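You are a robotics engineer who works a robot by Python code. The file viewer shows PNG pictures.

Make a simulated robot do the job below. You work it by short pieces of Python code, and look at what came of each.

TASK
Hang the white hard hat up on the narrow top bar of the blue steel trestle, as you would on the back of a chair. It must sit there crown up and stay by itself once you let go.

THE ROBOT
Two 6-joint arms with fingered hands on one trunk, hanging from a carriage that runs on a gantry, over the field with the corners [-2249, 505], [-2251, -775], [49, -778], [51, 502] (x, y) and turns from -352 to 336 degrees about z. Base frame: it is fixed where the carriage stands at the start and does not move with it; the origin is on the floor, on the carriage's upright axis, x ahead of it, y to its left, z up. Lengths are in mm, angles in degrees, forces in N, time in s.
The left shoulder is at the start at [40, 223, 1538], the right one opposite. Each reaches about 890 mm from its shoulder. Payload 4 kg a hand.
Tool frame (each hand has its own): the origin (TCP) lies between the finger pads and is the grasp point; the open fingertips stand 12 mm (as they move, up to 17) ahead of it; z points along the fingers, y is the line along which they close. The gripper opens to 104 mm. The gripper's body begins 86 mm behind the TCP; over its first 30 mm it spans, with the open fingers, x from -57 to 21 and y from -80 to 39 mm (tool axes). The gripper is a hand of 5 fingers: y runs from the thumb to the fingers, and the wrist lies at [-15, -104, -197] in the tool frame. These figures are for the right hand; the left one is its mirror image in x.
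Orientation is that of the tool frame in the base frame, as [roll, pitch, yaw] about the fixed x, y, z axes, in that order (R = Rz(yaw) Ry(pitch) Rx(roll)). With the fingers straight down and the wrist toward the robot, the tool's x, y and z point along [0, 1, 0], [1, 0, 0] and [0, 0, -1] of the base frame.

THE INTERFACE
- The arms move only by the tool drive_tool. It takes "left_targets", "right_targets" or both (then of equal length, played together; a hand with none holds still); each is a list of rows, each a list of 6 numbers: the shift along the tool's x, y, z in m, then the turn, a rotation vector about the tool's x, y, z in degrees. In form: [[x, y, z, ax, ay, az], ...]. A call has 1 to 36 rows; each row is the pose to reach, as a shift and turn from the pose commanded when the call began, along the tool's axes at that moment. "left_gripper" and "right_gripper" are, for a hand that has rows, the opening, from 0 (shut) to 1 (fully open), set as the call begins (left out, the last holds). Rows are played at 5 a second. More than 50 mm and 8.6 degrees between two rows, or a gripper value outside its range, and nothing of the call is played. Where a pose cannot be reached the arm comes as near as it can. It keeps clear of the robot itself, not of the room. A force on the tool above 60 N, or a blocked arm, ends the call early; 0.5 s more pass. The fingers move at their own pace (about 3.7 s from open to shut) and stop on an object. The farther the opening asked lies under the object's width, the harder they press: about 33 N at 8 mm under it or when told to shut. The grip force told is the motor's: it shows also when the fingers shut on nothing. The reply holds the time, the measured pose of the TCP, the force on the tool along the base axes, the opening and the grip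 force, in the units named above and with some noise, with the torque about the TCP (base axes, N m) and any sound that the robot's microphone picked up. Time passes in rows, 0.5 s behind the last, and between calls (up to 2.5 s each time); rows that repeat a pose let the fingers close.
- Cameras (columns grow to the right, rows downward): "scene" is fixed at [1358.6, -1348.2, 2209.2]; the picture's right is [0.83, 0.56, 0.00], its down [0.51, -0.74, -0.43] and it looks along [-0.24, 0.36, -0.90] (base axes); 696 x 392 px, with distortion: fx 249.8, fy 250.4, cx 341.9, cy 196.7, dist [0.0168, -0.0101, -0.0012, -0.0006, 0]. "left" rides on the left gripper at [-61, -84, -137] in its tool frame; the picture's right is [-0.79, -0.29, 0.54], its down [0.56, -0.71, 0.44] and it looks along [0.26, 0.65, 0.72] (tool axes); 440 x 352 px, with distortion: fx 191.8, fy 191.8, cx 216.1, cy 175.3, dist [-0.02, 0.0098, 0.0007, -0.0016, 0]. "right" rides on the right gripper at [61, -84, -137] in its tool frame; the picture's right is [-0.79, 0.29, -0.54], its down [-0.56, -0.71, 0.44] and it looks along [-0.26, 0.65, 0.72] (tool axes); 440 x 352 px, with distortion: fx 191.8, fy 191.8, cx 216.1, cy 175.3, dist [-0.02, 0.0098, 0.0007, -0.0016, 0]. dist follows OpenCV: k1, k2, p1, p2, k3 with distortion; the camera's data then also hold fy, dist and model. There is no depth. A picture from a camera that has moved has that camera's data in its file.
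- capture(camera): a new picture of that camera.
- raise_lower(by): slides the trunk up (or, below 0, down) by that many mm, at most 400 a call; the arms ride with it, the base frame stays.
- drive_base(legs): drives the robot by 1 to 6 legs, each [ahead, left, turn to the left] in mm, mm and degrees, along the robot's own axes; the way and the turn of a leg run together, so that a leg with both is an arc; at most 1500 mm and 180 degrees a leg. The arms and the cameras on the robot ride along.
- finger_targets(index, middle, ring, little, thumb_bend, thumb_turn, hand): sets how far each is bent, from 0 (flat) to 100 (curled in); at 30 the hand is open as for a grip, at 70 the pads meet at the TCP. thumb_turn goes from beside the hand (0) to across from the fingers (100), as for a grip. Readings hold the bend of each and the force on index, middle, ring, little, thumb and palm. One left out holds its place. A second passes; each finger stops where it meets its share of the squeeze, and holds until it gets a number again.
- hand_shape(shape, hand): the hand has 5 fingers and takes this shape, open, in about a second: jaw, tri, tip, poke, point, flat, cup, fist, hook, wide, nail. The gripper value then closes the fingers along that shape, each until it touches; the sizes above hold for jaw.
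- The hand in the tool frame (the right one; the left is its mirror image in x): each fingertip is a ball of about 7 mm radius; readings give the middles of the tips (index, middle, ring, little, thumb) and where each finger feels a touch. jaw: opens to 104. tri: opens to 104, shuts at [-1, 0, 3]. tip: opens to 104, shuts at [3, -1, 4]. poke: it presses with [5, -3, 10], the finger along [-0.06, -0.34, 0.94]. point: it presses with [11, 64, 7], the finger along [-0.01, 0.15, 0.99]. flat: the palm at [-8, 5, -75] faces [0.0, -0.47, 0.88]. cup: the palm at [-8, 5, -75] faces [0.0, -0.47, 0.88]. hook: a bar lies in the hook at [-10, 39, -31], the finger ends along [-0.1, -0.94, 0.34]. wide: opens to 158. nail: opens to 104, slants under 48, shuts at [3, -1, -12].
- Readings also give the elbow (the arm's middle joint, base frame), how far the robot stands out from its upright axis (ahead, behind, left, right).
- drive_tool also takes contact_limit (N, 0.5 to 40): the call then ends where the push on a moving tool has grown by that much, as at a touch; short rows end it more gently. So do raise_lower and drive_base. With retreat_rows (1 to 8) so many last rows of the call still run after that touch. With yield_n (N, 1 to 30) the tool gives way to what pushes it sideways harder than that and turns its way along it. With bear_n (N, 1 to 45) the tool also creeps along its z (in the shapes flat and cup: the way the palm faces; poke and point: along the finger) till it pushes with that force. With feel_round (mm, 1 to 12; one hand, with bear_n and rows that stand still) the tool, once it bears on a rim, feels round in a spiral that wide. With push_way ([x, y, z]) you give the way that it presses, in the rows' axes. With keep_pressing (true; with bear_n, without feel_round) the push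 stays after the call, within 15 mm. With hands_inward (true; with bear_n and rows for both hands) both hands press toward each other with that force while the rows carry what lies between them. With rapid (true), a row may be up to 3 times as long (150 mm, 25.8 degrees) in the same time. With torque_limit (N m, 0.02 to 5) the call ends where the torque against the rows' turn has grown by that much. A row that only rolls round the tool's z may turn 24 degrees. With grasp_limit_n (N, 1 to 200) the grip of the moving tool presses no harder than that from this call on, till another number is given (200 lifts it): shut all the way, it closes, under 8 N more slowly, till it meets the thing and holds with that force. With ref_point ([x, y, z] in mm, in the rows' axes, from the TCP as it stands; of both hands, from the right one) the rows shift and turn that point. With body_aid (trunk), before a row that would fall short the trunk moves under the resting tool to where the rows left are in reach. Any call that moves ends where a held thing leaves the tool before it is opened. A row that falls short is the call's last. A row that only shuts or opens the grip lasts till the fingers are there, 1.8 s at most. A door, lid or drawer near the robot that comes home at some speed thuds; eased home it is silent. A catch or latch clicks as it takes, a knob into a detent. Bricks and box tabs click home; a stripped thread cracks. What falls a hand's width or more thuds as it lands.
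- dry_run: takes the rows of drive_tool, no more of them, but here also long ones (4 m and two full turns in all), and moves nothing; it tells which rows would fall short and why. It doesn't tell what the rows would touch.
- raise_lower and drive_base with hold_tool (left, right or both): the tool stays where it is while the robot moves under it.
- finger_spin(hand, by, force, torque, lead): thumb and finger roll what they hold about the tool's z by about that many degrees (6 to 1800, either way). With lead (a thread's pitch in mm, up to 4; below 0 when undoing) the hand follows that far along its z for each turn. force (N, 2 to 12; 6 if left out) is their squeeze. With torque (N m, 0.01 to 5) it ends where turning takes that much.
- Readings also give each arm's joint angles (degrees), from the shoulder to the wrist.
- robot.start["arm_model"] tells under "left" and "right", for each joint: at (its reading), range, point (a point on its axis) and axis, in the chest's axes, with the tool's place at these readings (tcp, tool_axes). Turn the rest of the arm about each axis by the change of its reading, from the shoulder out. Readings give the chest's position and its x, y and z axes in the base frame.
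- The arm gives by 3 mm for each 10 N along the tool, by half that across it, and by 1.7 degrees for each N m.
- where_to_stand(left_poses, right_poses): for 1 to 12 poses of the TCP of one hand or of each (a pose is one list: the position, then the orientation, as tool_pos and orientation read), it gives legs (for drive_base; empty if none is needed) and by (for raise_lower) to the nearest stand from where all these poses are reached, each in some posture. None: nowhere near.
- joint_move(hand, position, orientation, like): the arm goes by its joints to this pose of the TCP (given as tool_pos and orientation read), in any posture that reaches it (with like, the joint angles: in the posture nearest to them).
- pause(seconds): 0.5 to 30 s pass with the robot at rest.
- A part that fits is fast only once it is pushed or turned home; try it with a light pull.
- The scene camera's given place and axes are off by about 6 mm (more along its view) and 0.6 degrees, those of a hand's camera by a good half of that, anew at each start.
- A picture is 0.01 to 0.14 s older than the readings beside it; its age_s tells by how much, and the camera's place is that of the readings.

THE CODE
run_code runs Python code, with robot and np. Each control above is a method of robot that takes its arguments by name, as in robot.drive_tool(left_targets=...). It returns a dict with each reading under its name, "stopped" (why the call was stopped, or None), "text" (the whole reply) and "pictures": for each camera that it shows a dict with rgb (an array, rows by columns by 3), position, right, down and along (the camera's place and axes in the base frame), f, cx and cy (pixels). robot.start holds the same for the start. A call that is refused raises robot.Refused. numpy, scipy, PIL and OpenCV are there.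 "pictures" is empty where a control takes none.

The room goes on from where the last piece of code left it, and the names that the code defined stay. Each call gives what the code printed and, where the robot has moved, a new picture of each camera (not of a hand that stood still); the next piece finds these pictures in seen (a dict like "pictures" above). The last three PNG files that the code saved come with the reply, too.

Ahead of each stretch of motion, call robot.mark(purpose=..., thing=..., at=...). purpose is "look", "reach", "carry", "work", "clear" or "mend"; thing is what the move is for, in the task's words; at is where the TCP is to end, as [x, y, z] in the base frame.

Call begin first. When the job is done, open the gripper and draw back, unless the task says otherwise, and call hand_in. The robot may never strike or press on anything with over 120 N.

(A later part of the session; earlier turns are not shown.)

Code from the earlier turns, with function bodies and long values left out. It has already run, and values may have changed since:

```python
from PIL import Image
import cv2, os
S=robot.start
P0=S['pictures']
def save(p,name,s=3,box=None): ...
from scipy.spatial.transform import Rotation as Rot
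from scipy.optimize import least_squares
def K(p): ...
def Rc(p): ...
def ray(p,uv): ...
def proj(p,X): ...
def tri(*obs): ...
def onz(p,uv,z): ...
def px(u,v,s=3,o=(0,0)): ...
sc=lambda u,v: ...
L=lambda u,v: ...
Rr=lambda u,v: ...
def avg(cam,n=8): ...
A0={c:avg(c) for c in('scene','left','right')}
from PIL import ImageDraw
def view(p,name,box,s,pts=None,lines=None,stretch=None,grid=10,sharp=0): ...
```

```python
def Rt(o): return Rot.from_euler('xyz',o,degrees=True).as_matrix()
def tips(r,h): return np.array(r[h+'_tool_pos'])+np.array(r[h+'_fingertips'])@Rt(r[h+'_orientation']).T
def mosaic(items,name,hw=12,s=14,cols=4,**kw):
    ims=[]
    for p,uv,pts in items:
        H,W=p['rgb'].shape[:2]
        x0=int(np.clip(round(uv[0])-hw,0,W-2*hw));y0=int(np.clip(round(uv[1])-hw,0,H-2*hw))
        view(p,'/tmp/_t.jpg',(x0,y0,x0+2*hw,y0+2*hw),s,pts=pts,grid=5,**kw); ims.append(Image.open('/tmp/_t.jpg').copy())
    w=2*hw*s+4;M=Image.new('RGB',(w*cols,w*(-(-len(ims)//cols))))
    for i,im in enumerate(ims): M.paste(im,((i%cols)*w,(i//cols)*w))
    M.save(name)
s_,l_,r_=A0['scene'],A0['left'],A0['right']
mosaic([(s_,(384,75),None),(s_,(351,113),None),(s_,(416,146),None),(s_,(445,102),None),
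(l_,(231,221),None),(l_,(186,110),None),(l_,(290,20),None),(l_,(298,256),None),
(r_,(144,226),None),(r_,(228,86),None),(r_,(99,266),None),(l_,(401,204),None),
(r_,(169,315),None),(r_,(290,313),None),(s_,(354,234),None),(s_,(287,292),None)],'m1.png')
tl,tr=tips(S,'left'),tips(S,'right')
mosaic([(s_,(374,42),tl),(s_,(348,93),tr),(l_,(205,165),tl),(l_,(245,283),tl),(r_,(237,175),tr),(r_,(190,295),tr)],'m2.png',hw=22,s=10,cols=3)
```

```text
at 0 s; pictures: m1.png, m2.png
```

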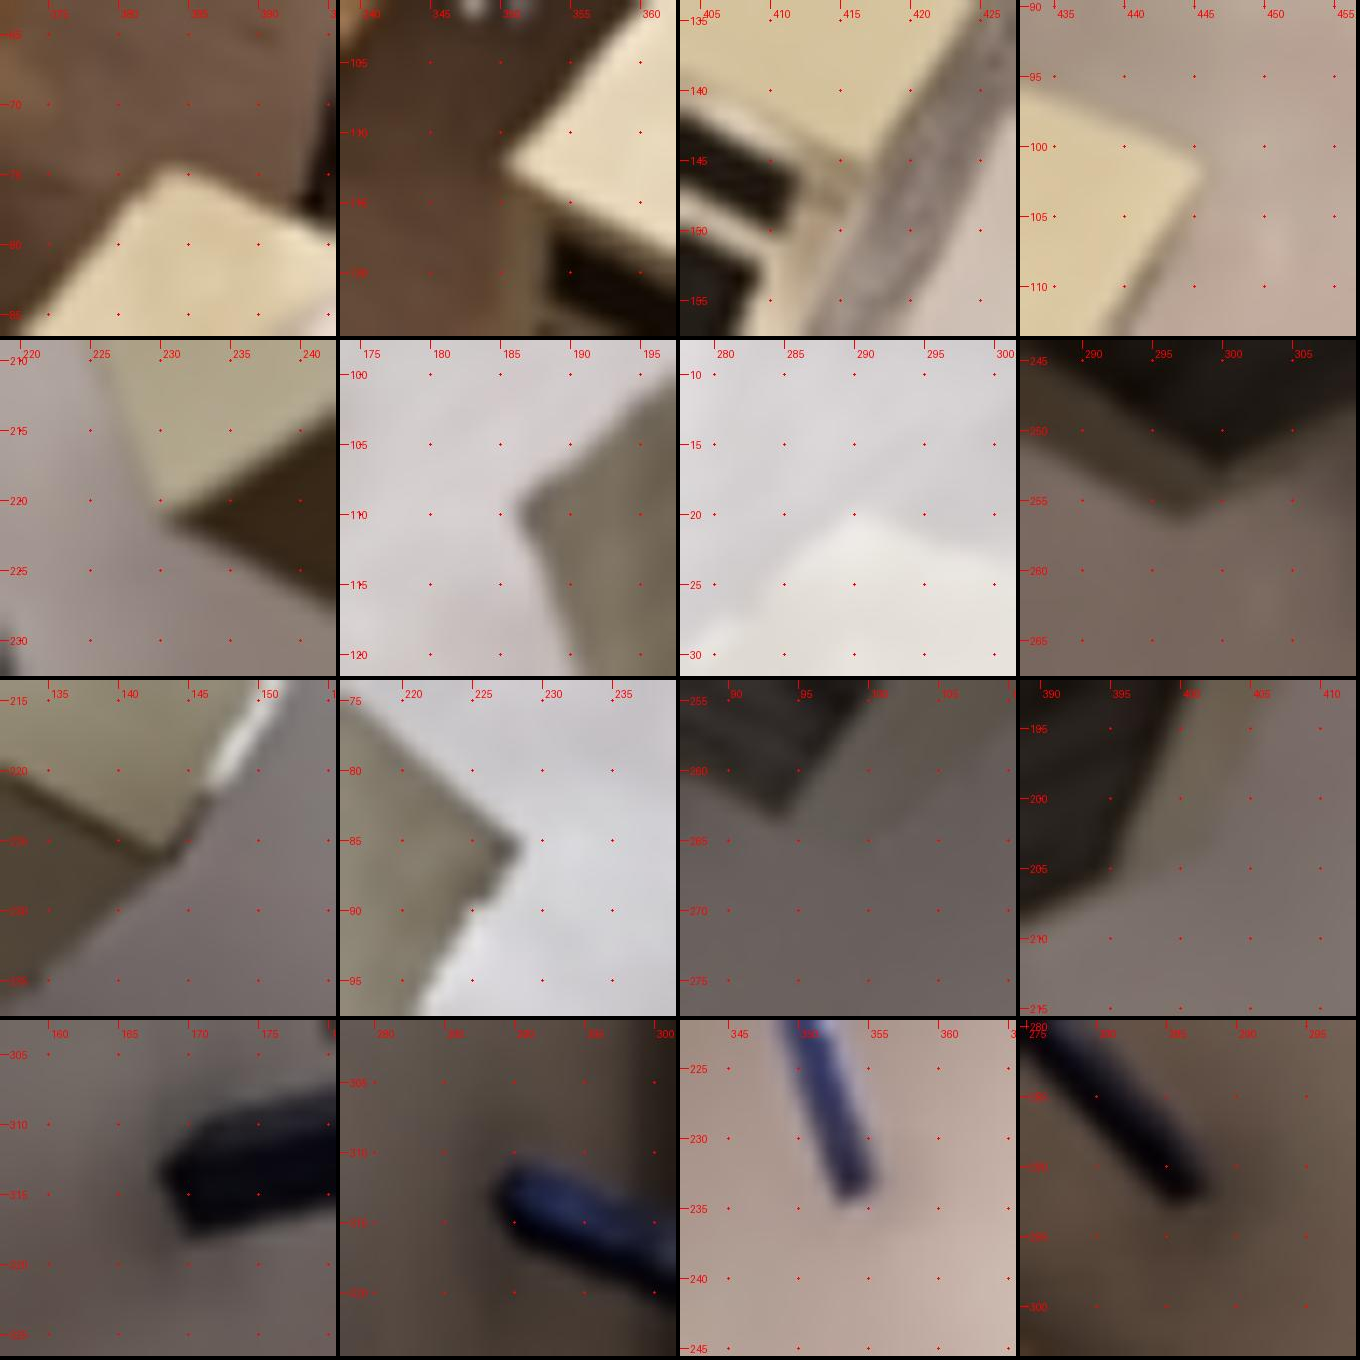

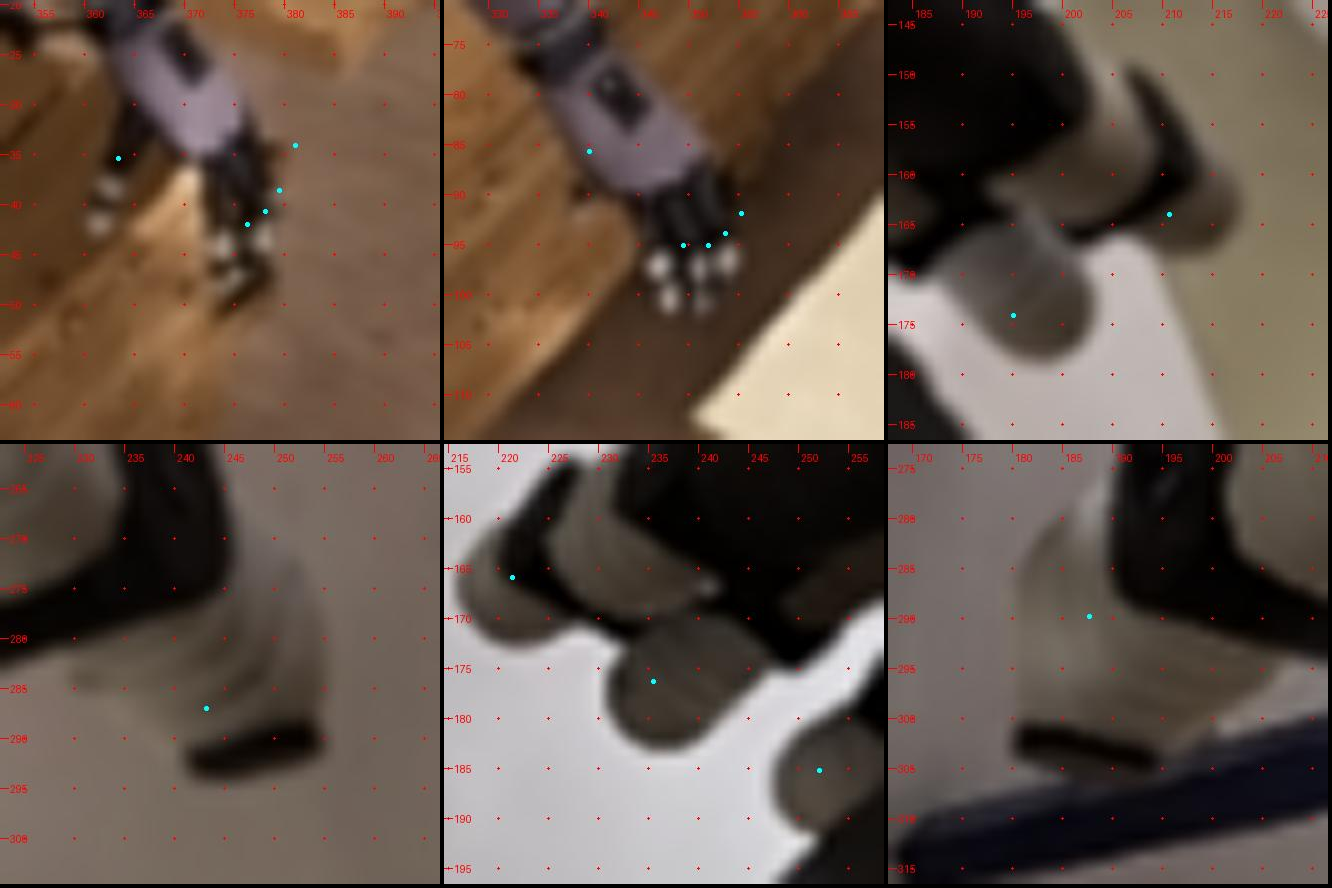

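```python
def corr(p,c):
    # c: rotvec deg (camera axes), shift mm (camera axes)
    q=dict(p);R0=Rc(p);R=Rot.from_rotvec(np.radians(c[:3])).as_matrix().T@R0
    q['right'],q['down'],q['along']=R;q['position']=np.array(p['position'])+R0.T@c[3:6];return q
nomR=np.array([[11,58,3],[-10,59,4],[-31,59,0],[-55,55,-18],[0,-60,2.]]);nomL=nomR*[-1,1,1]
TL=lambda X:np.array(S['left_tool_pos'])+X@Rt(S['left_orientation']).T
TR=lambda X:np.array(S['right_tool_pos'])+X@Rt(S['right_orientation']).T
def cab(x):
    cx,cy,a,w,d,z,zb=x;R=Rot.from_euler('z',a,degrees=True).as_matrix()
    f=lambda i,j,zz:np.array([cx,cy,zz])+R@np.array([i*w/2,j*d/2,0])
    return dict(A=f(-1,1,z),B=f(-1,-1,z),C=f(1,-1,z),D=f(1,1,z),a=f(-1,1,zb),b=f(-1,-1,zb))
def res0(x):
    s,l,r=corr(s_,x[0:6]),corr(l_,x[6:12]),corr(r_,x[12:18]);c=cab(x[18:25])
    f2=np.r_[x[25:27],5];f3=np.r_[x[27:29],5];th=x[29:32]
    tl,tr=TL(nomL),TR(nomR)
    O=[(s,c['A'],(383.6,74.2),.5),(s,c['B'],(350.2,112.3),.5),(s,c['C'],(416.2,146),.7),(s,c['D'],(445.8,101.7),.5),
    (l,c['A'],(230,221.3),.5),(l,c['D'],(186,109.5),.5),(l,c['C'],(290.5,19.7),.7),(l,c['a'],(297.3,256.8),.7),(l,c['b'],(401.5,204),1),
    (r,c['B'],(143.8,226.3),.5),(r,c['C'],(228.7,85.5),.5),(r,c['b'],(99,266),1),
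    (r,f2,(170,313.8),1),(r,f3,(290,313.3),1),(s,f2,(321.2,198.7),1),(s,f3,(286.3,291.6),1),
    (s,tr[3],(348,100.3),1),(s,tr[2],(351.3,100.7),1),(s,tr[4],(338.8,91.8),1),(s,tl[4],(361.4,41.8),.7),(s,tl[0],(374.5,48),1),
    (l,tl[0],(212.3,162.6),.8),(l,tl[1],(197.5,173),.8),(r,tr[0],(221.8,166.8),.8),(r,tr[1],(236.6,177.2),.8),(r,tr[2],(253.3,186),.8),
    (l,TL(th*[-1,1,1]),(248,292),1),(r,TR(th),(187,303.5),1)]
    e=[(proj(p,X)[0]-uv)/sg for p,X,uv,sg in O]
    return np.r_[np.ravel(e),x[0:3]/.6,x[3:6]/[6,6,12],x[6:9]/.35,x[9:12]/3.5,x[12:15]/.35,x[15:18]/3.5,(th-[0,-62,8])/4]
x0=np.r_[np.zeros(18),905,110,0,550,500,790,80,606,-603,877,-1446,0,-62,8]
so=least_squares(res0,x0);x=so.x
print(x[:6],x[6:12],x[12:18],x[18:25],x[25:],sep='\n');print(so.fun)
print(np.sqrt(np.diag(np.linalg.inv(so.jac.T@so.jac))))
CC=dict(scene=x[:6],left=x[6:12],right=x[12:18]);xb=x.copy()
s1,l1,r1=[corr(A0[k],CC[k]) for k in('scene','left','right')]
print(cab(x[18:25]))
for n,u in dict(f1=(354,233.7),f2=(321.2,198.7),f3=(286.3,291.6)).items(): print(n,onz(s1,u,0))
for z in (800,900,950,1000):
    print(z,[onz(s1,px(*u,8,(195,125)),z) for u in [(1105,92),(1158,143),(76,795),(128,852)]])
```

```text
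[ 0.87  0.21  0.24  0.52 -3.86 -4.81]
[-0.03  0.09  0.19 -2.22  1.62 -3.  ]
[ 0.02  0.1   0.16 -1.05 -0.81  2.06]
[899.79 118.59  -0.07 553.52 506.15 806.12 123.61]
[  580.25  -554.44   849.92 -1414.79    -3.1    -64.87     6.8 ]
[ 0.13  0.69  0.3   0.29  0.32 -0.82  0.12 -0.01  0.24  0.39  0.13  0.02  0.36 -0.25 -0.29  0.2  -0.16 -0.15 -0.07 -0.3   0.37 -0.05 -0.03  0.75
  0.23 -0.14 -0.21 -0.11 -0.27 -0.6  -0.23  0.07  0.13  0.04 -0.81 -0.15 -0.21 -0.68  0.04 -0.22 -0.13  0.21 -0.4  -0.3   0.04  0.11  0.11 -0.17
 -0.02  0.22 -0.14  0.4  -0.03  0.07 -0.12 -0.2   1.46  0.35  0.4   0.09 -0.64 -0.4  -0.09  0.25  0.55 -0.63  0.46 -0.86  0.05  0.29  0.45 -0.3
 -0.23  0.59 -0.78 -0.72 -0.3 ]
[ 0.18  0.18  0.22  5.51  5.45  8.88  0.18  0.14  0.17  0.78  0.89  2.01  0.19  0.18  0.19  0.81  0.86  1.95  2.64  1.31  0.17  3.43  2.41  2.6
 11.61  5.16  6.16  7.33  9.35  1.74  1.26  3.6 ]
{'A': array([623.35, 372.01, 806.12]), 'B': array([ 622.72, -134.14,  806.12]), 'C': array([1176.24, -134.83,  806.12]), 'D': array([1176.87,  371.32,  806.12]), 'a': array([623.35, 372.01, 123.61]), 'b': array([ 622.72, -134.14,  123.61])}
f1 [1047.42 -678.19    0.  ]
f2 [ 584.67 -556.6     0.  ]
f3 [  850.18 -1413.56     0.  ]
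800 [array([ 637.95, -390.3 ,  800.  ]), array([ 709.63, -411.02,  800.  ]), array([  383.09, -1368.49,   800.  ]), array([  448.54, -1378.07,   800.  ])]
900 [array([ 688.84, -457.88,  900.  ]), array([ 755.46, -477.14,  900.  ]), array([  451.99, -1366.95,   900.  ]), array([  512.82, -1375.86,   900.  ])]
950 [array([ 714.29, -491.68,  950.  ]), array([ 778.38, -510.2 ,  950.  ]), array([  486.44, -1366.19,   950.  ]), array([  544.96, -1374.76,   950.  ])]
1000 [array([ 739.74, -525.47, 1000.  ]), array([ 801.29, -543.26, 1000.  ]), array([  520.9 , -1365.42,  1000.  ]), array([  577.1 , -1373.65,  1000.  ])]
at 0 s; pictures: none, as the robot has not moved
```

```python
rimL=[(220.3,133),(221,139.5),(224,145),(230,149),(240,151),(250,150.5),(260,147.7),(270,143.5),(280,137.5),(290,130.5),(300,122),(310,109.5),(314,101),(315.2,94),(313,87),(308,82.5),(300,79.2),(291,79)]
rimR=[(0,51),(10,59),(20,67),(30,74),(40,80.5),(50,86.5),(60,92),(70,96.8),(80,100.5),(90,103.7),(100,106),(110,107.3),(120,107.2),(130,105),(140,99.7),(145,93),(146.6,85),(145,77),(140,67.5),(133,57.5)]
rimS=[(385,96),(382,98),(379.8,102),(380,106),(383,111),(387,113.3),(394,115),(400,114),(405,111.5),(410,108),(412.5,103),(413.2,99)]
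ZT=806.
def H2B(h,X): # hat frame: x to the peak, z up from the table
    return np.array([h[0],h[1],ZT])+np.atleast_2d(X)@Rot.from_euler('z',h[2],degrees=True).as_matrix().T
th=np.linspace(-np.pi,np.pi,361)
def rimc(a,b,t=th):
    r=a[0]+sum(a[k-1]*np.cos(k*t) for k in range(2,len(a)+1));z=sum(b[k]*np.cos(k*t) for k in range(len(b)))
    return np.c_[r*np.cos(t),r*np.sin(t),z]
def dpoly(U,pts):
    a,b=U[:-1],U[1:];d=b-a;out=[]
    for q in np.array(pts,float):
        t=np.clip(((q-a)*d).sum(1)/((d*d).sum(1)+1e-12),0,1);v=q-a-t[:,None]*d;n=np.hypot(*v.T);i=n.argmin()
        out.append(n[i]*np.sign(d[i,0]*v[i,1]-d[i,1]*v[i,0]))
    return np.array(out)
def res1(x):
    X=H2B(x[:3],rimc(x[3:7],x[7:11]))
    return np.r_[dpoly(proj(l1,X),rimL),dpoly(proj(r1,X),rimR),dpoly(proj(s1,X),rimS),x[5:7]/10,x[9:11]/20]/.4
so=least_squares(res1,[850,130,-90,125,15,0,0,10,0,0,0]);xr=so.x;print(xr,np.sqrt(np.diag(np.linalg.inv(so.jac.T@so.jac))),so.fun,sep='\n')
print(rimc(xr[3:7],xr[7:11],np.radians(np.arange(0,181,15))))
X=H2B(xr[:3],rimc(xr[3:7],xr[7:11]))
def B2H(h,X): return (np.atleast_2d(X)-[h[0],h[1],ZT])@Rot.from_euler('z',h[2],degrees=True).as_matrix()
for n,o in dict(top=[(l1,(235,81.5)),(s1,(401,86))],ribend=[(l1,(289.5,87)),(r1,(112,68))],rib2=[(l1,(287,101)),(r1,(80,63))]).items():
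    Y,e=tri(*o);print(n,Y,B2H(xr,Y),e)
view(l1,'l.png',(195,50,330,165),8,lines=[X])
view(r1,'r.png',(0,0,165,125),7,lines=[X])
view(s1,'s.png',(370,72,425,125),16,lines=[X])
```

```text
[860.14 156.66 -97.97 127.9   15.42   1.5   -0.15   0.68  -3.94   0.77  -0.22]
[0.88 0.51 1.37 0.48 0.53 0.62 0.37 1.23 1.58 0.9  0.85]
[-0.68  0.14  0.76  0.01 -0.82 -0.24 -0.33 -0.   -0.89 -1.44 -1.67 -1.99 -1.16  0.17  0.45 -0.25  0.53 -0.05  1.01 -0.01  0.48  0.18  0.01  0.04
  0.41  0.81  0.39  0.64  0.81  0.95  0.67 -0.47 -0.73 -0.42  0.5   0.59 -0.33 -0.05 -1.85  0.74  1.27  0.28 -0.12 -0.84 -0.19 -0.28 -0.43  0.81
 -0.52  0.54  0.37 -0.04  0.1  -0.03]
[[ 144.67    0.     -2.71]
 [ 137.39   36.81   -2.62]
 [ 117.51   67.84   -2.35]
 [  89.79   89.79   -1.96]
 [  59.38  102.85   -1.46]
 [  29.35  109.54   -0.86]
 [   0.    112.33   -0.1 ]
 [ -29.9   111.59    0.87]
 [ -60.88  105.45    2.04]
 [ -91.29   91.29    3.31]
 [-117.51   67.84    4.48]
 [-135.35   36.27    5.31]
 [-141.67    0.      5.61]]
top [859.9  172.86 941.72] [[-16.01  -2.49 135.72]] [array([0.7, 0.1]), array([ 0.2, -0.2])]
ribend [831.24  69.99 848.91] [[ 89.84 -16.61  42.91]] [array([0.1, 0.2]), array([ 0.2, -0.3])]
rib2 [791.66 100.19 850.83] [[ 65.42 -59.99  44.83]] [array([0.4, 0.5]), array([ 0.4, -0.8])]
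at 0 s; pictures: l.png, r.png, s.png
```

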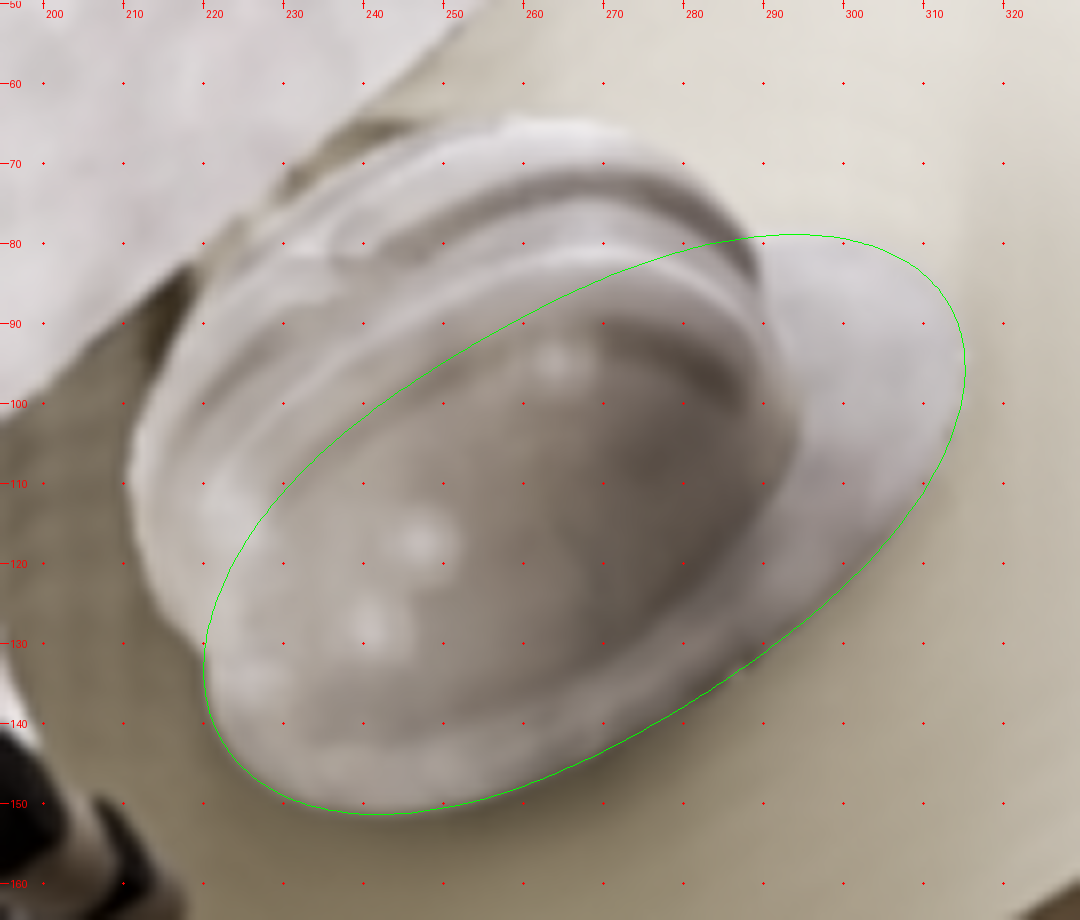

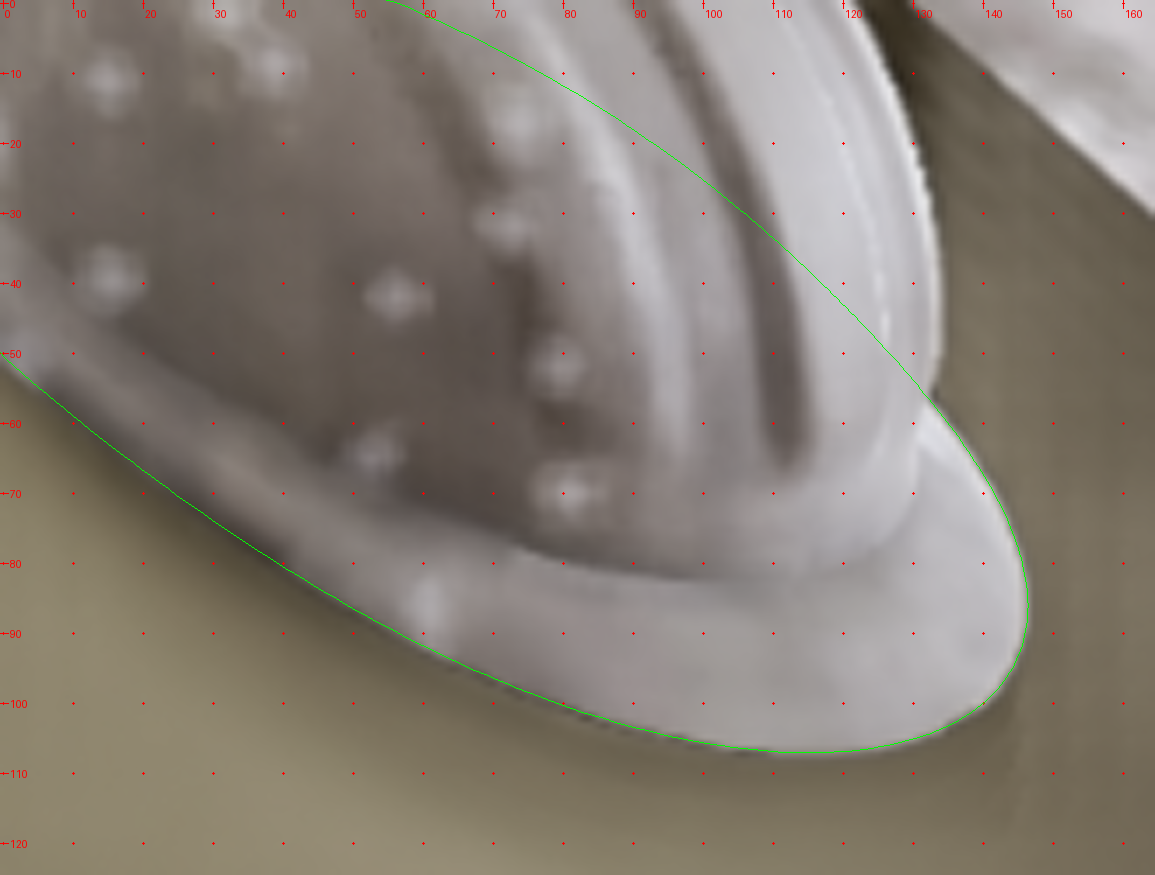

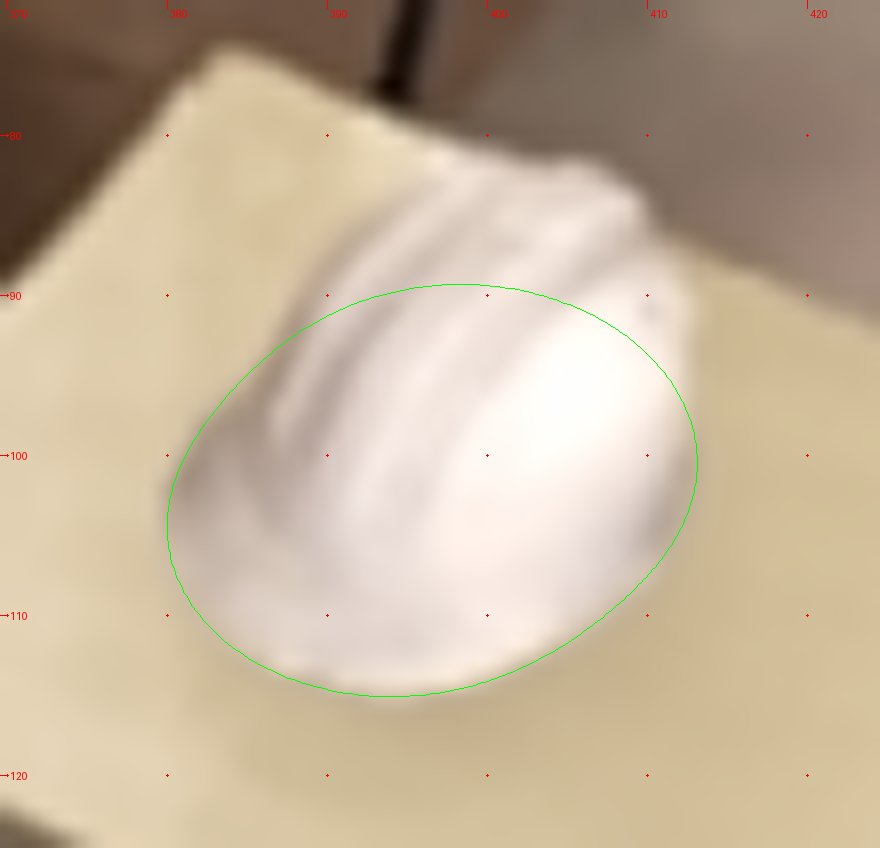

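```python
from scipy.interpolate import splprep,splev
def dens(c,n=300):
    t,_=splprep(np.array(c,float).T,s=0.2,k=3);return np.array(splev(np.linspace(0,1,n),t)).T
def match(pa,ca,pb,cb):
    D=dens(cb);db=np.array([ray(pb,u)[1] for u in D]);out=[]
    for u in ca:
        o,d=ray(pa,u);n=np.cross(d,pb['position']-o);e=db@n
        for i in np.where(e[:-1]*e[1:]<0)[0]: out.append(tri((pa,u),(pb,D[i]))[0])
    return np.array(out)
crR=[(0,31),(10,42),(20,50),(30,57),(40,63),(50,69),(60,73),(70,77),(80,80),(90,81.5),(100,82.5),(110,82.3),(120,80),(127,76),(130.5,70)]
crL=[(233,142),(240,142.5),(250,141),(260,138.5),(270,134.5),(280,127),(288,118),(293,110),(295,102),(293,94),(291,88)]
print('crease\n',B2H(xr,match(r1,crR,l1,crL)))
print('rib top\n',B2H(xr,match(r1,[(95,0),(101,10),(106,20),(110,30),(113,40),(115,50),(115.5,60),(114,66)],l1,[(240,80),(250,75),(260,71.5),(268,70.7),(275,71.5),(282,75),(287,80),(289.5,85)])))
print('rib low\n',B2H(xr,match(r1,[(90,0),(96,10),(101,20),(104.5,30),(106.5,40),(107.5,50),(108.5,60),(110,66)],l1,[(247,82),(255,78),(262,75),(270,74.5),(278,77),(284,81.5),(288,86)])))
print('rib2 top\n',B2H(xr,match(r1,[(74,0),(81,10),(86,20),(90,30),(93,40),(95,50),(95.5,60)],l1,[(224,106),(232,96),(240,90),(250,85),(260,82),(270,81),(278,83),(285,87),(290,93)])))
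print('rib2 low\n',B2H(xr,match(r1,[(54,0),(61,10),(66,20),(71,30),(74.5,40),(76,50),(78,60)],l1,[(230,109),(236,103.5),(244,98.5),(252,95),(262,93),(272,92.5),(280,95),(286,100)])))
silL=[(220,130.5),(215,126),(212,119),(210.3,110),(211,101),(214,93),(219,84.5),(225,78),(232,72.5),(240,68),(250,65),(260,64.3),(270,65),(278,68),(284,72.5),(289,78.5)]
silR=[(121,0),(126,8),(130,18),(133,30),(134.3,42),(134,50),(132.5,56),(131,63)]
silS=[(386,94),(389,88.5),(393,84.5),(398,81.7),(405,81.6),(409.5,84),(412.7,89),(412.7,95)]
def dome(q,t=np.linspace(-np.pi,np.pi,121),u=np.linspace(0,np.pi/2,40)):
    x0,a,b,z0,c,n,tl=q;T,U=np.meshgrid(t,u);cu=np.abs(np.cos(U))**(2/n);su=np.sin(U)**(2/n)
    x=a*cu*np.cos(T);z=c*su
    return np.c_[(x0+x).ravel(),(b*cu*np.sin(T)).ravel(),(z0+z+tl*x).ravel()]
from scipy.spatial import ConvexHull
def hull(U): v=ConvexHull(U).vertices;return U[np.r_[v,v[0]]]
def res2(q):
    X=H2B(xr,dome(q));C=H2B(xr,dome(q,u=np.array([0.])))
    return np.r_[dpoly(hull(proj(l1,X)),silL),dpoly(hull(proj(r1,X)),silR),dpoly(hull(proj(s1,X)),silS),dpoly(proj(l1,C),crL),dpoly(proj(r1,C),crR)]
so=least_squares(res2,[-15,110,95,20,120,2.2,0]);qd=so.x;print(qd,so.fun)
ln=[H2B(xr,dome(qd,u=np.array([u]))) for u in (0,.3,.6)]+[H2B(xr,dome(qd,t=np.array([t]))) for t in (0,np.pi)]
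view(l1,'l.png',(195,50,330,165),8,lines=ln)
view(r1,'r.png',(0,0,165,125),7,lines=ln)
view(s1,'s.png',(370,72,425,125),16,lines=ln)
```

```text
crease
 [[ -36.52  -97.21   20.15]
 [  49.81 -149.95   94.47]
 [ -17.95 -100.07   18.32]
 [  39.69 -136.83   71.11]
 [  -6.62  -96.72   13.85]
 [  32.38 -122.92   51.44]
 [   1.77  -90.23    7.18]
 [  25.86 -107.39   31.55]
 [   0.26  -74.93   -9.46]
 [  28.81  -96.59   20.88]
 [  -2.23  -56.55  -29.55]
 [  31.99  -84.37    8.78]
 [ -22.94  -19.09  -69.08]
 [  47.55  -80.87   13.38]
 [ -39.34   20.06 -108.03]
 [  57.66  -71.94   11.05]
 [ -62.99   73.14 -157.76]
 [  68.37  -62.48   10.89]
 [ -98.7   148.19 -223.61]
 [  78.88  -51.94   13.34]
 [-149.22  254.19 -314.14]
 [  86.44  -36.94   12.36]
 [-215.03  398.61 -428.04]
 [  92.05  -18.12   10.96]
 [  96.46    3.19   12.8 ]]
rib top
 [[ 48.47 -21.58 127.48]
 [ 57.22 -18.85 120.03]
 [ 65.77 -16.93 111.52]
 [ 73.62 -15.35 101.59]
 [ 80.92 -14.64  90.03]
 [ 86.86 -13.65  76.3 ]
 [ 91.03 -13.37  59.79]
 [ 91.67 -15.15  47.97]]
rib low
 [[ 40.07 -21.3  121.26]
 [ 50.75 -20.88 115.23]
 [ 60.04 -20.15 107.28]
 [ 68.04 -20.16  97.63]
 [ 75.12 -21.71  86.45]
 [ 80.87 -23.41  73.25]
 [ 85.21 -22.93  57.14]]
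rib2 top
 [[ 38.78 -46.53 120.04]
 [ 45.9  -42.16 112.15]
 [ 54.29 -41.64 104.35]
 [ 62.3  -42.    95.38]
 [ 69.3  -42.6   84.8 ]
 [ 75.05 -43.23  72.34]
 [ 79.28 -44.92  57.56]]
rib2 low
 [[ 23.86 -62.33 108.78]
 [ 31.5  -59.85 101.69]
 [ 40.42 -61.01  94.77]
 [ 47.74 -60.14  85.81]
 [ 54.65 -60.9   75.75]
 [ 60.6  -64.    64.15]]
[-14.88 112.28  99.05  18.25 119.74   2.72  -0.05] [ 1.17 -0.57 -0.45 -0.4  -0.42 -0.19 -0.48 -0.51 -0.5  -0.47  0.05  0.53 -0.34 -1.03 -1.33 -1.44  1.76  0.76  0.47  0.23 -0.11 -0.12  0.61  0.74
  0.32  0.69  0.89  0.6   0.48  0.26 -0.16  0.09 -0.32 -0.62 -0.92 -0.24  0.67  0.38 -0.15 -0.19 -0.61 -1.43  1.01 -0.2   0.64  0.46  0.41  0.25
  0.81  0.25  0.36  0.27 -0.46 -0.67 -0.7  -0.47  0.3   0.52]
at 0 s; pictures: l.png, r.png, s.png
```

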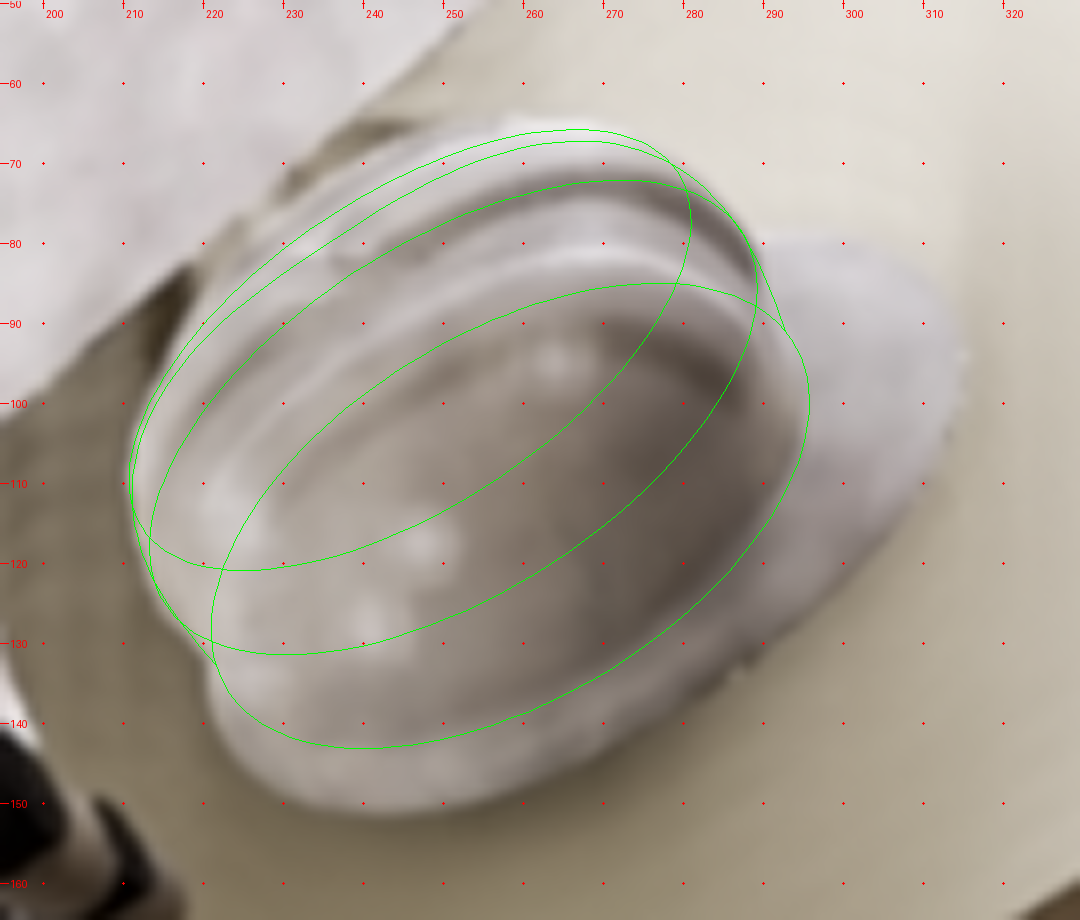

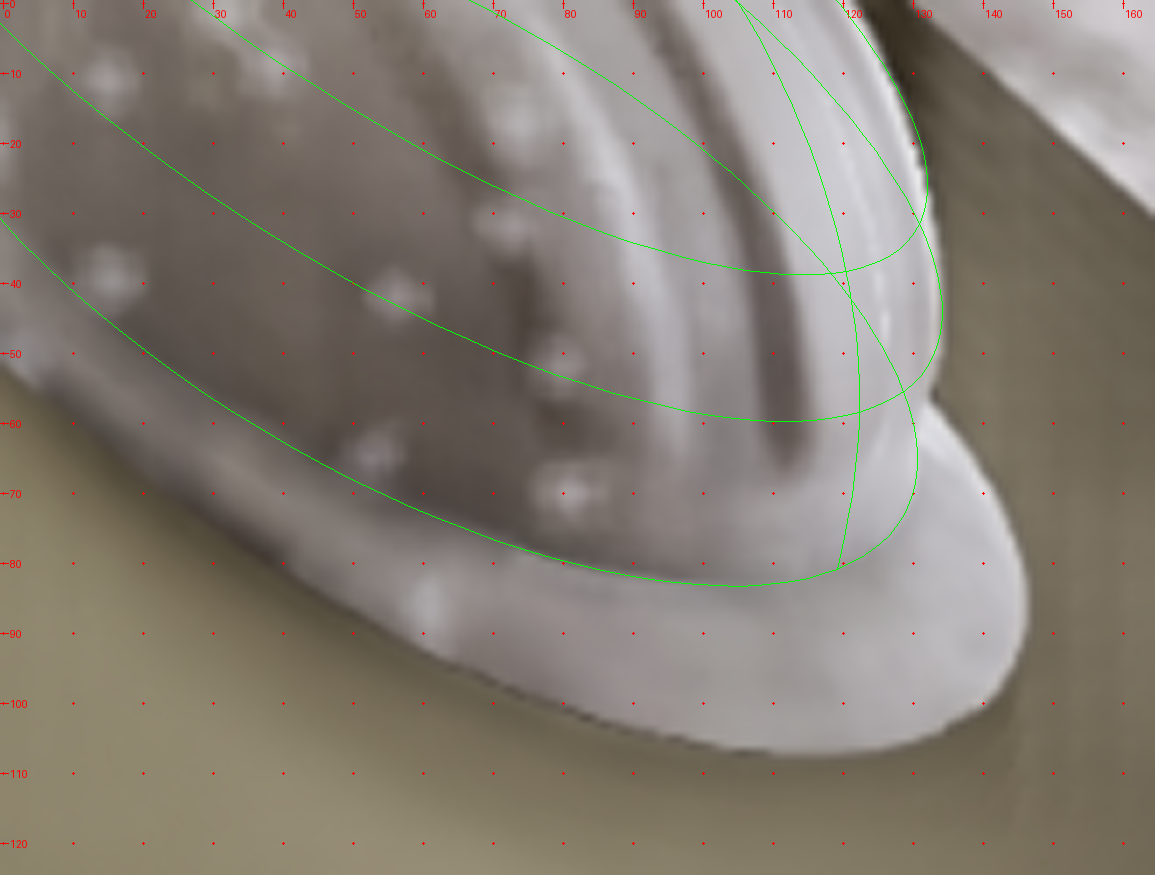

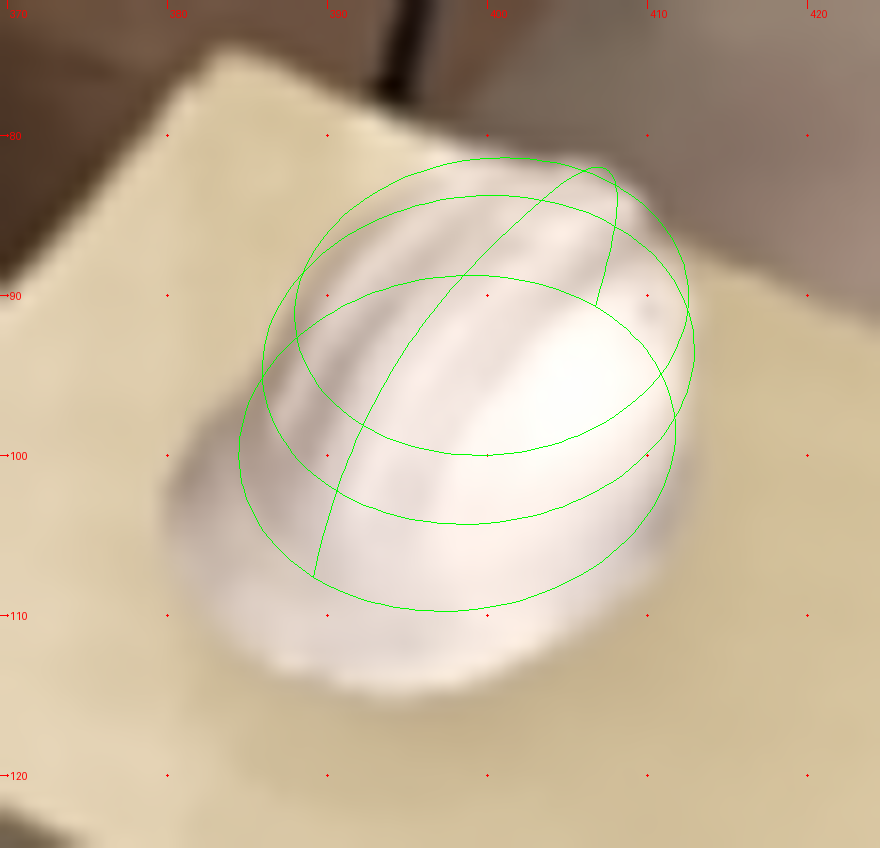

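```python
q8=lambda u,v:px(u,v,8,(195,125))
def T2B(t,X): return np.array([t[0],t[1],0])+np.atleast_2d(X)@Rot.from_euler('z',t[2],degrees=True).as_matrix().T
def tres(t):
    z,Lb,W,Th,fw,fl,tw,tl_=t[3:11]
    top=T2B(t,[[-W/2,Lb/2,z],[W/2,Lb/2,z],[W/2,-Lb/2,z],[-W/2,-Lb/2,z]]);bot=top-[0,0,Th]
    leg=lambda i,j:T2B(t,np.linspace([i*fw/2,j*fl/2,5],[i*tw/2,j*tl_/2,z-Th],20))
    return top,bot,dict(f1=leg(1,1),f2=leg(-1,1),f3=leg(1,-1),f4=leg(-1,-1))
def res3(t):
    top,bot,lg=tres(t)
    e=[(proj(s1,top)-[q8(1105,92),q8(1158,143),q8(128,852),q8(76,795)]).ravel(),(proj(s1,bot[1:3])-[q8(1156,175),q8(145,878)]).ravel(),
     proj(s1,lg['f1'][0])[0]-(354,233.7),proj(s1,lg['f2'][0])[0]-(321.2,198.7),proj(s1,lg['f3'][0])[0]-(286.3,291.6),
     proj(r1,lg['f2'][0])[0]-(170,313.8),proj(r1,lg['f3'][0])[0]-(290,313.3),
     dpoly(proj(s1,lg['f1']),[q8(1085,250),q8(1165,520)]),dpoly(proj(s1,lg['f2']),[q8(1055,265),q8(1038,420)]),dpoly(proj(s1,lg['f3']),[q8(245,825),q8(600,1190)]),
     dpoly(proj(r1,lg['f2']),[px(995,830),px(750,887)]),dpoly(proj(r1,lg['f3']),[px(1140,1048)]),dpoly(proj(r1,lg['f1']),[px(925,727)])/2]
    return np.concatenate(e)/.5
so=least_squares(res3,[717,-984,-15,1100,790,57,40,480,760,20,650]);xt=so.x;print(xt,np.sqrt(np.diag(np.linalg.inv(so.jac.T@so.jac))),so.fun,sep='\n')
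top,bot,lg=tres(xt);print(top)
view(s1,'s.png',(195,125,365,300),6,lines=[top[[0,1,2,3,0]],bot[[1,2]]]+list(lg.values()))

# arm model
AM=S['arm_model']
def fk(h,q):
    m=AM[h];R=np.eye(3);t=np.zeros(3);pts=[]
    for i in range(7):
        a=np.array(m['axis'][i]);p=np.array(m['point'][i]);pts.append(R@p+t)
        if np.linalg.norm(a)<.5: continue
        Ri=Rot.from_rotvec(a/np.linalg.norm(a)*np.radians(q[i]-m['at'][i])).as_matrix();t=R@(p-Ri@p)+t;R=R@Ri
    return R@np.array(m['tcp'])+t,R@np.array(m['tool_axes']).T,np.array(pts)
J=[0,1,3,4,5,6]
def ik(h,p,R,base,q0=None):
    # base: x,y,chest z,heading
    Rb=Rot.from_euler('z',base[3],degrees=True).as_matrix();pc=Rb.T@(p-np.array(base[:3]));Rc_=Rb.T@R
    rg=np.array(AM[h]['range'])[J];q0=np.array(AM[h]['at'] if q0 is None else q0,float)
    def f(v):
        q=np.zeros(7);q[J]=v;a,b,_=fk(h,q);return np.r_[a-pc,np.degrees(Rot.from_matrix(b@Rc_.T).as_rotvec())*3]
    so=least_squares(f,np.clip(q0[J],rg[:,0]+.1,rg[:,1]-.1),bounds=(rg[:,0],rg[:,1]));q=np.zeros(7);q[J]=so.x
    return q,np.linalg.norm(so.fun),fk(h,q)[2]@Rb.T+base[:3]
nT=np.array([0,-.47,.88]);nT/=np.linalg.norm(nT);fT=np.array([0,nT[2],-nT[1]])
def handR(h,yaw,pitch,toe=0):
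    # palm faces inward, fingers forward and down by pitch; toe>0 turns the fingertips inward
    sg=1 if h=='right' else -1
    f=np.array([np.cos(np.radians(pitch)),0,-np.sin(np.radians(pitch))]);n=np.array([0,sg,0.])
    c,s=np.cos(np.radians(toe)),np.sin(np.radians(toe));f,n=c*f+s*n,c*n-s*f
    B=np.c_[np.cross(f,n),f,n];T=np.c_[np.cross(fT,nT),fT,nT]
    return Rot.from_euler('z',yaw,degrees=True).as_matrix()@B@T.T
cR,cL=H2B(xr,[[92+7,0,48],[-124-7,0,52]]);print(cR,cL)
for pitch in(25,35,45):
  for base in([45,285,1230,-8],[45,170,1230,0],[45,170,1180,0],[45,100,1200,0]):
    for h,c in(('right',cR),('left',cL)):
        R=handR(h,-8,pitch);p=c-R@np.array([-10 if h=='right' else 10,90,-14])
        q,e,pts=ik(h,p,R,base);print(pitch,base,h,q.round(0),round(e,1),'elbow',pts[3].round(0),'wrist',pts[5].round(0))
```

```text
[ 714.13 -984.8   -14.9  1095.53  795.67   55.12   33.61  480.94  760.74    3.06  678.23]
[1.02 1.   0.15 2.93 2.75 2.77 4.13 3.32 3.32 4.37 3.46]
[-0.23  0.97 -0.79 -0.08 -1.58  1.64  0.12 -0.92 -0.18 -0.52  0.81 -0.31 -0.6  -0.52 -0.76 -1.13 -0.6  -0.16  0.67  0.18 -0.53  0.13 -0.21 -0.54
 -0.25  0.98 -1.41  0.86  0.73 -0.17  0.36  1.04]
[[  789.81  -593.26  1095.53]
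 [  843.08  -607.43  1095.53]
 [  638.44 -1376.34  1095.53]
 [  585.18 -1362.17  1095.53]]
[846.42  58.62 854.  ] [878.3 286.4 858. ]
25 [45, 285, 1230, -8] right [ 38. -10.   0.  60.  27. -37.  63.] 0.0 elbow [291.  85. 981.] wrist [603.  22. 958.]
25 [45, 285, 1230, -8] left [ 38. -10.   0.  61.  27. -38.  64.] 0.0 elbow [336. 412. 980.] wrist [654. 389. 963.]
25 [45, 170, 1230, 0] right [ 32. -15.   0.  66.   9. -34.  78.] 0.0 elbow [286.  39. 965.] wrist [603.  22. 958.]
25 [45, 170, 1230, 0] left [ 42.  -5.   0.  56.  42. -44.  51.] 0.0 elbow [337. 363. 995.] wrist [654. 389. 963.]
25 [45, 170, 1180, 0] right [ 33. -17.   0.  73.   5. -41.  80.] 0.0 elbow [289.  46. 920.] wrist [603.  22. 958.]
25 [45, 170, 1180, 0] left [ 42.  -6.   0.  64.  36. -50.  59.] 0.0 elbow [336. 358. 946.] wrist [654. 389. 963.]
25 [45, 100, 1200, 0] right [ 34. -23.   0.  63.  -3. -33.  84.] 2.4 elbow [289.  11. 956.] wrist [605.  19. 958.]
25 [45, 100, 1200, 0] left [ 42.   2.   0.  61.  47. -50.  53.] 0.0 elbow [338. 337. 965.] wrist [654. 389. 963.]
35 [45, 285, 1230, -8] right [ 43. -10.   0.  57.  21. -47.  74.] 0.0 elbow [ 313.   83. 1003.] wrist [625.  19. 998.]
35 [45, 285, 1230, -8] left [ 43. -10.   0.  58.  21. -48.  74.] 0.0 elbow [ 358.  408. 1002.] wrist [ 676.  386. 1002.]
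35 [45, 170, 1230, 0] right [ 37. -15.   0.  64.   6. -46.  86.] 0.0 elbow [308.  36. 982.] wrist [625.  19. 998.]
35 [45, 170, 1230, 0] left [ 48.  -6.   0.  51.  33. -52.  62.] 0.0 elbow [ 358.  358. 1021.] wrist [ 676.  386. 1002.]
35 [45, 170, 1180, 0] right [ 38. -16.   0.  71.   4. -53.  88.] 0.0 elbow [314.  42. 939.] wrist [625.  19. 998.]
35 [45, 170, 1180, 0] left [ 48.  -6.   0.  59.  30. -58.  67.] 0.0 elbow [359. 355. 973.] wrist [ 676.  386. 1002.]
35 [45, 100, 1200, 0] right [ 39. -23.   0.  61.  -5. -45.  92.] 0.0 elbow [310.  10. 974.] wrist [625.  19. 998.]
35 [45, 100, 1200, 0] left [ 48.   1.   0.  57.  39. -59.  62.] 0.0 elbow [360. 332. 992.] wrist [ 676.  386. 1002.]
45 [45, 285, 1230, -8] right [ 51. -10.   0.  48.  19. -55.  80.] 0.0 elbow [ 340.   77. 1038.] wrist [ 653.   15. 1033.]
45 [45, 285, 1230, -8] left [ 50.  -9.   0.  50.  19. -56.  80.] 0.0 elbow [ 386.  406. 1037.] wrist [ 704.  382. 1037.]
45 [45, 170, 1230, 0] right [ 43. -14.   0.  59.   6. -56.  91.] 0.0 elbow [ 337.   30. 1008.] wrist [ 653.   15. 1033.]
45 [45, 170, 1230, 0] left [ 56.  -6.   0.  40.  30. -57.  68.] 0.0 elbow [ 387.  357. 1066.] wrist [ 704.  382. 1037.]
45 [45, 170, 1180, 0] right [ 45. -15.   0.  65.   5. -63.  93.] 0.0 elbow [343.  34. 967.] wrist [ 653.   15. 1033.]
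45 [45, 170, 1180, 0] left [ 56.  -6.   0.  49.  27. -65.  73.] 0.0 elbow [ 387.  354. 1016.] wrist [ 704.  382. 1037.]
45 [45, 100, 1200, 0] right [ 46. -21.   0.  56.  -3. -55.  97.] 0.0 elbow [ 338.    2. 1001.] wrist [ 653.   15. 1033.]
45 [45, 100, 1200, 0] left [ 57.   1.   0.  46.  35. -65.  67.] 0.0 elbow [ 389.  327. 1035.] wrist [ 704.  382. 1037.]
at 0 s; pictures: s.png
```

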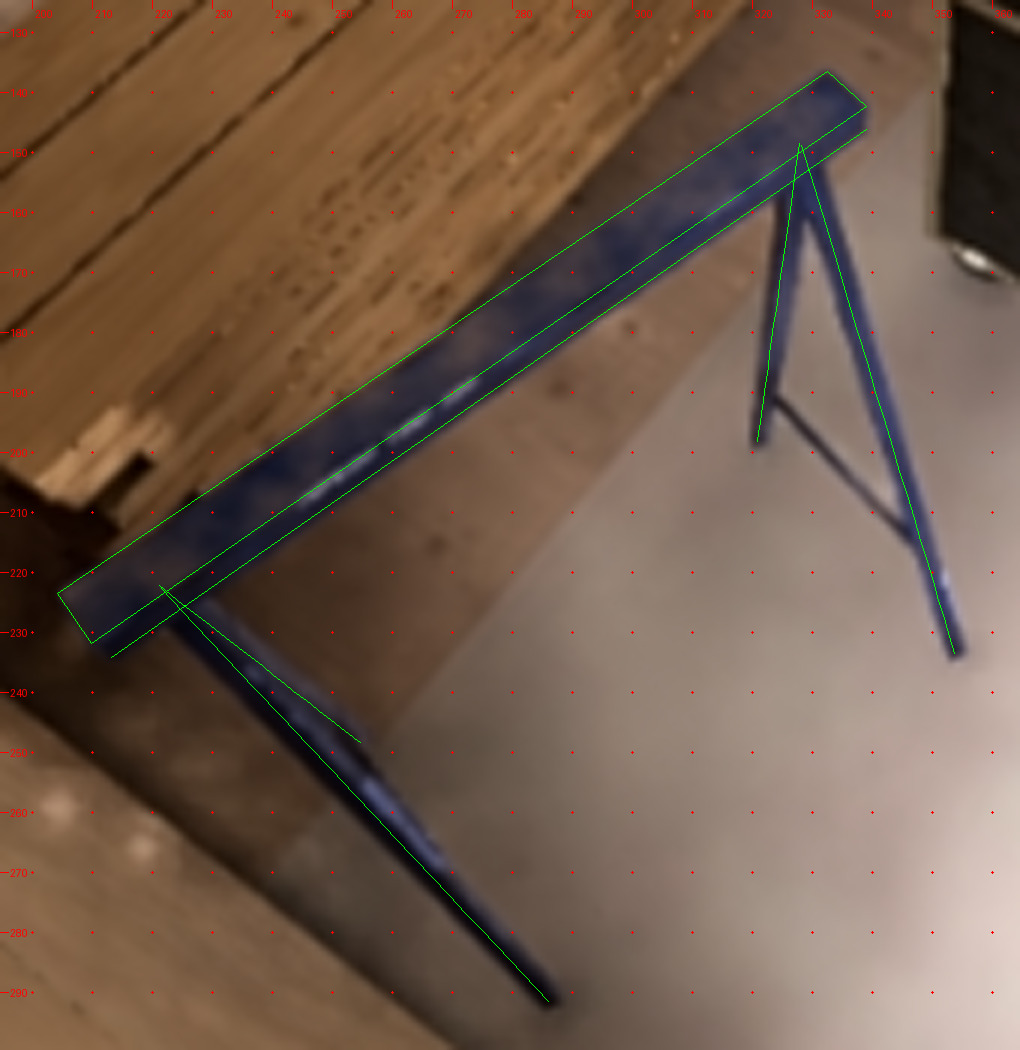

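```python
def basepose(r):
    c=r['chest position'];a=r['chest axes'][0];return np.array([c[0],c[1],c[2],np.degrees(np.arctan2(a[1],a[0]))])
def leg_to(r,x,y,hd):
    b=basepose(r);ph=hd-b[3];d=Rot.from_euler('z',-(b[3]+ph/2),degrees=True).apply([x-b[0],y-b[1],0])/np.sinc(ph/360)
    return [float(d[0]),float(d[1]),float(ph)]
robot.mark(purpose='reach',thing='white hard hat',at=[800,120,900])
r=robot.drive_base(legs=[leg_to(S,38,288,-8)]);print(r['stopped'],basepose(r))
r=robot.hand_shape(shape='cup',hand='right')
r=robot.hand_shape(shape='cup',hand='left');print(r['text'])
```

```text
None [  38.2   287.5  1538.9    -8.02]
clock: 4.0
left_tool_pos: [574.0, 494.2, 1062.4]
left_orientation: [180.0, 0.0, 82.0]
left_force: [0.8, 0.3, 0.2]
left_ft_torque: [0.0, 0.01, -0.01]
left_finger_gap: 54.6
left_finger_force: 0.0
left_shape: cup
left_bend: [0.0, 0.0, 1.0, 0.0, 76.0, 27.0]
left_finger forces: [0.0, 0.0, 0.1, 0.0, 0.1, 0.0]
left_fingertips: [[-15.3, 96.8, -24.7], [10.1, 106.5, -18.9], [35.1, 96.8, -22.4], [59.1, 73.4, -35.0], [-56.9, 37.0, -32.5]]
left_joint angles: [3.9, 1.7, 0.0, 103.5, 1.5, -70.4, 0.5]
left_elbow: [162.6, 503.1, 1197.7]
right_tool_pos: [608.8, 40.6, 983.3]
right_orientation: [179.9, 0.0, 82.0]
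right_force: [0.2, 0.0, -0.3]
right_ft_torque: [-0.02, 0.01, 0.01]
right_finger_gap: 58.7
right_finger_force: 0.0
right_shape: cup
right_bend: [0.0, 0.0, 0.0, 0.0, 77.0, 25.0]
right_finger forces: [0.1, 0.0, 0.1, 0.1, 0.1, 0.1]
right_fingertips: [[16.2, 98.2, -26.8], [-9.5, 110.0, -24.3], [-35.5, 100.6, -27.2], [-59.0, 75.2, -36.8], [54.5, 40.2, -34.5]]
right_joint angles: [20.3, -12.0, 0.0, 64.1, -15.5, -48.1, 7.0]
right_elbow: [198.3, 109.2, 1234.2]
trunk travel left (down, up): [-711.0, 89.0]
robot x, y, heading: [35.7, 287.5, -8.0]
stands out: [719.0, 94.0, 347.0, 289.0]
chest position: [38.3, 287.9, 1538.9]
chest axes: [[0.9902, -0.1397, 0.0], [0.1397, 0.9902, 0.0], [0.0, 0.0, 1.0]]
at 4 s; pictures: scene, right, left
```

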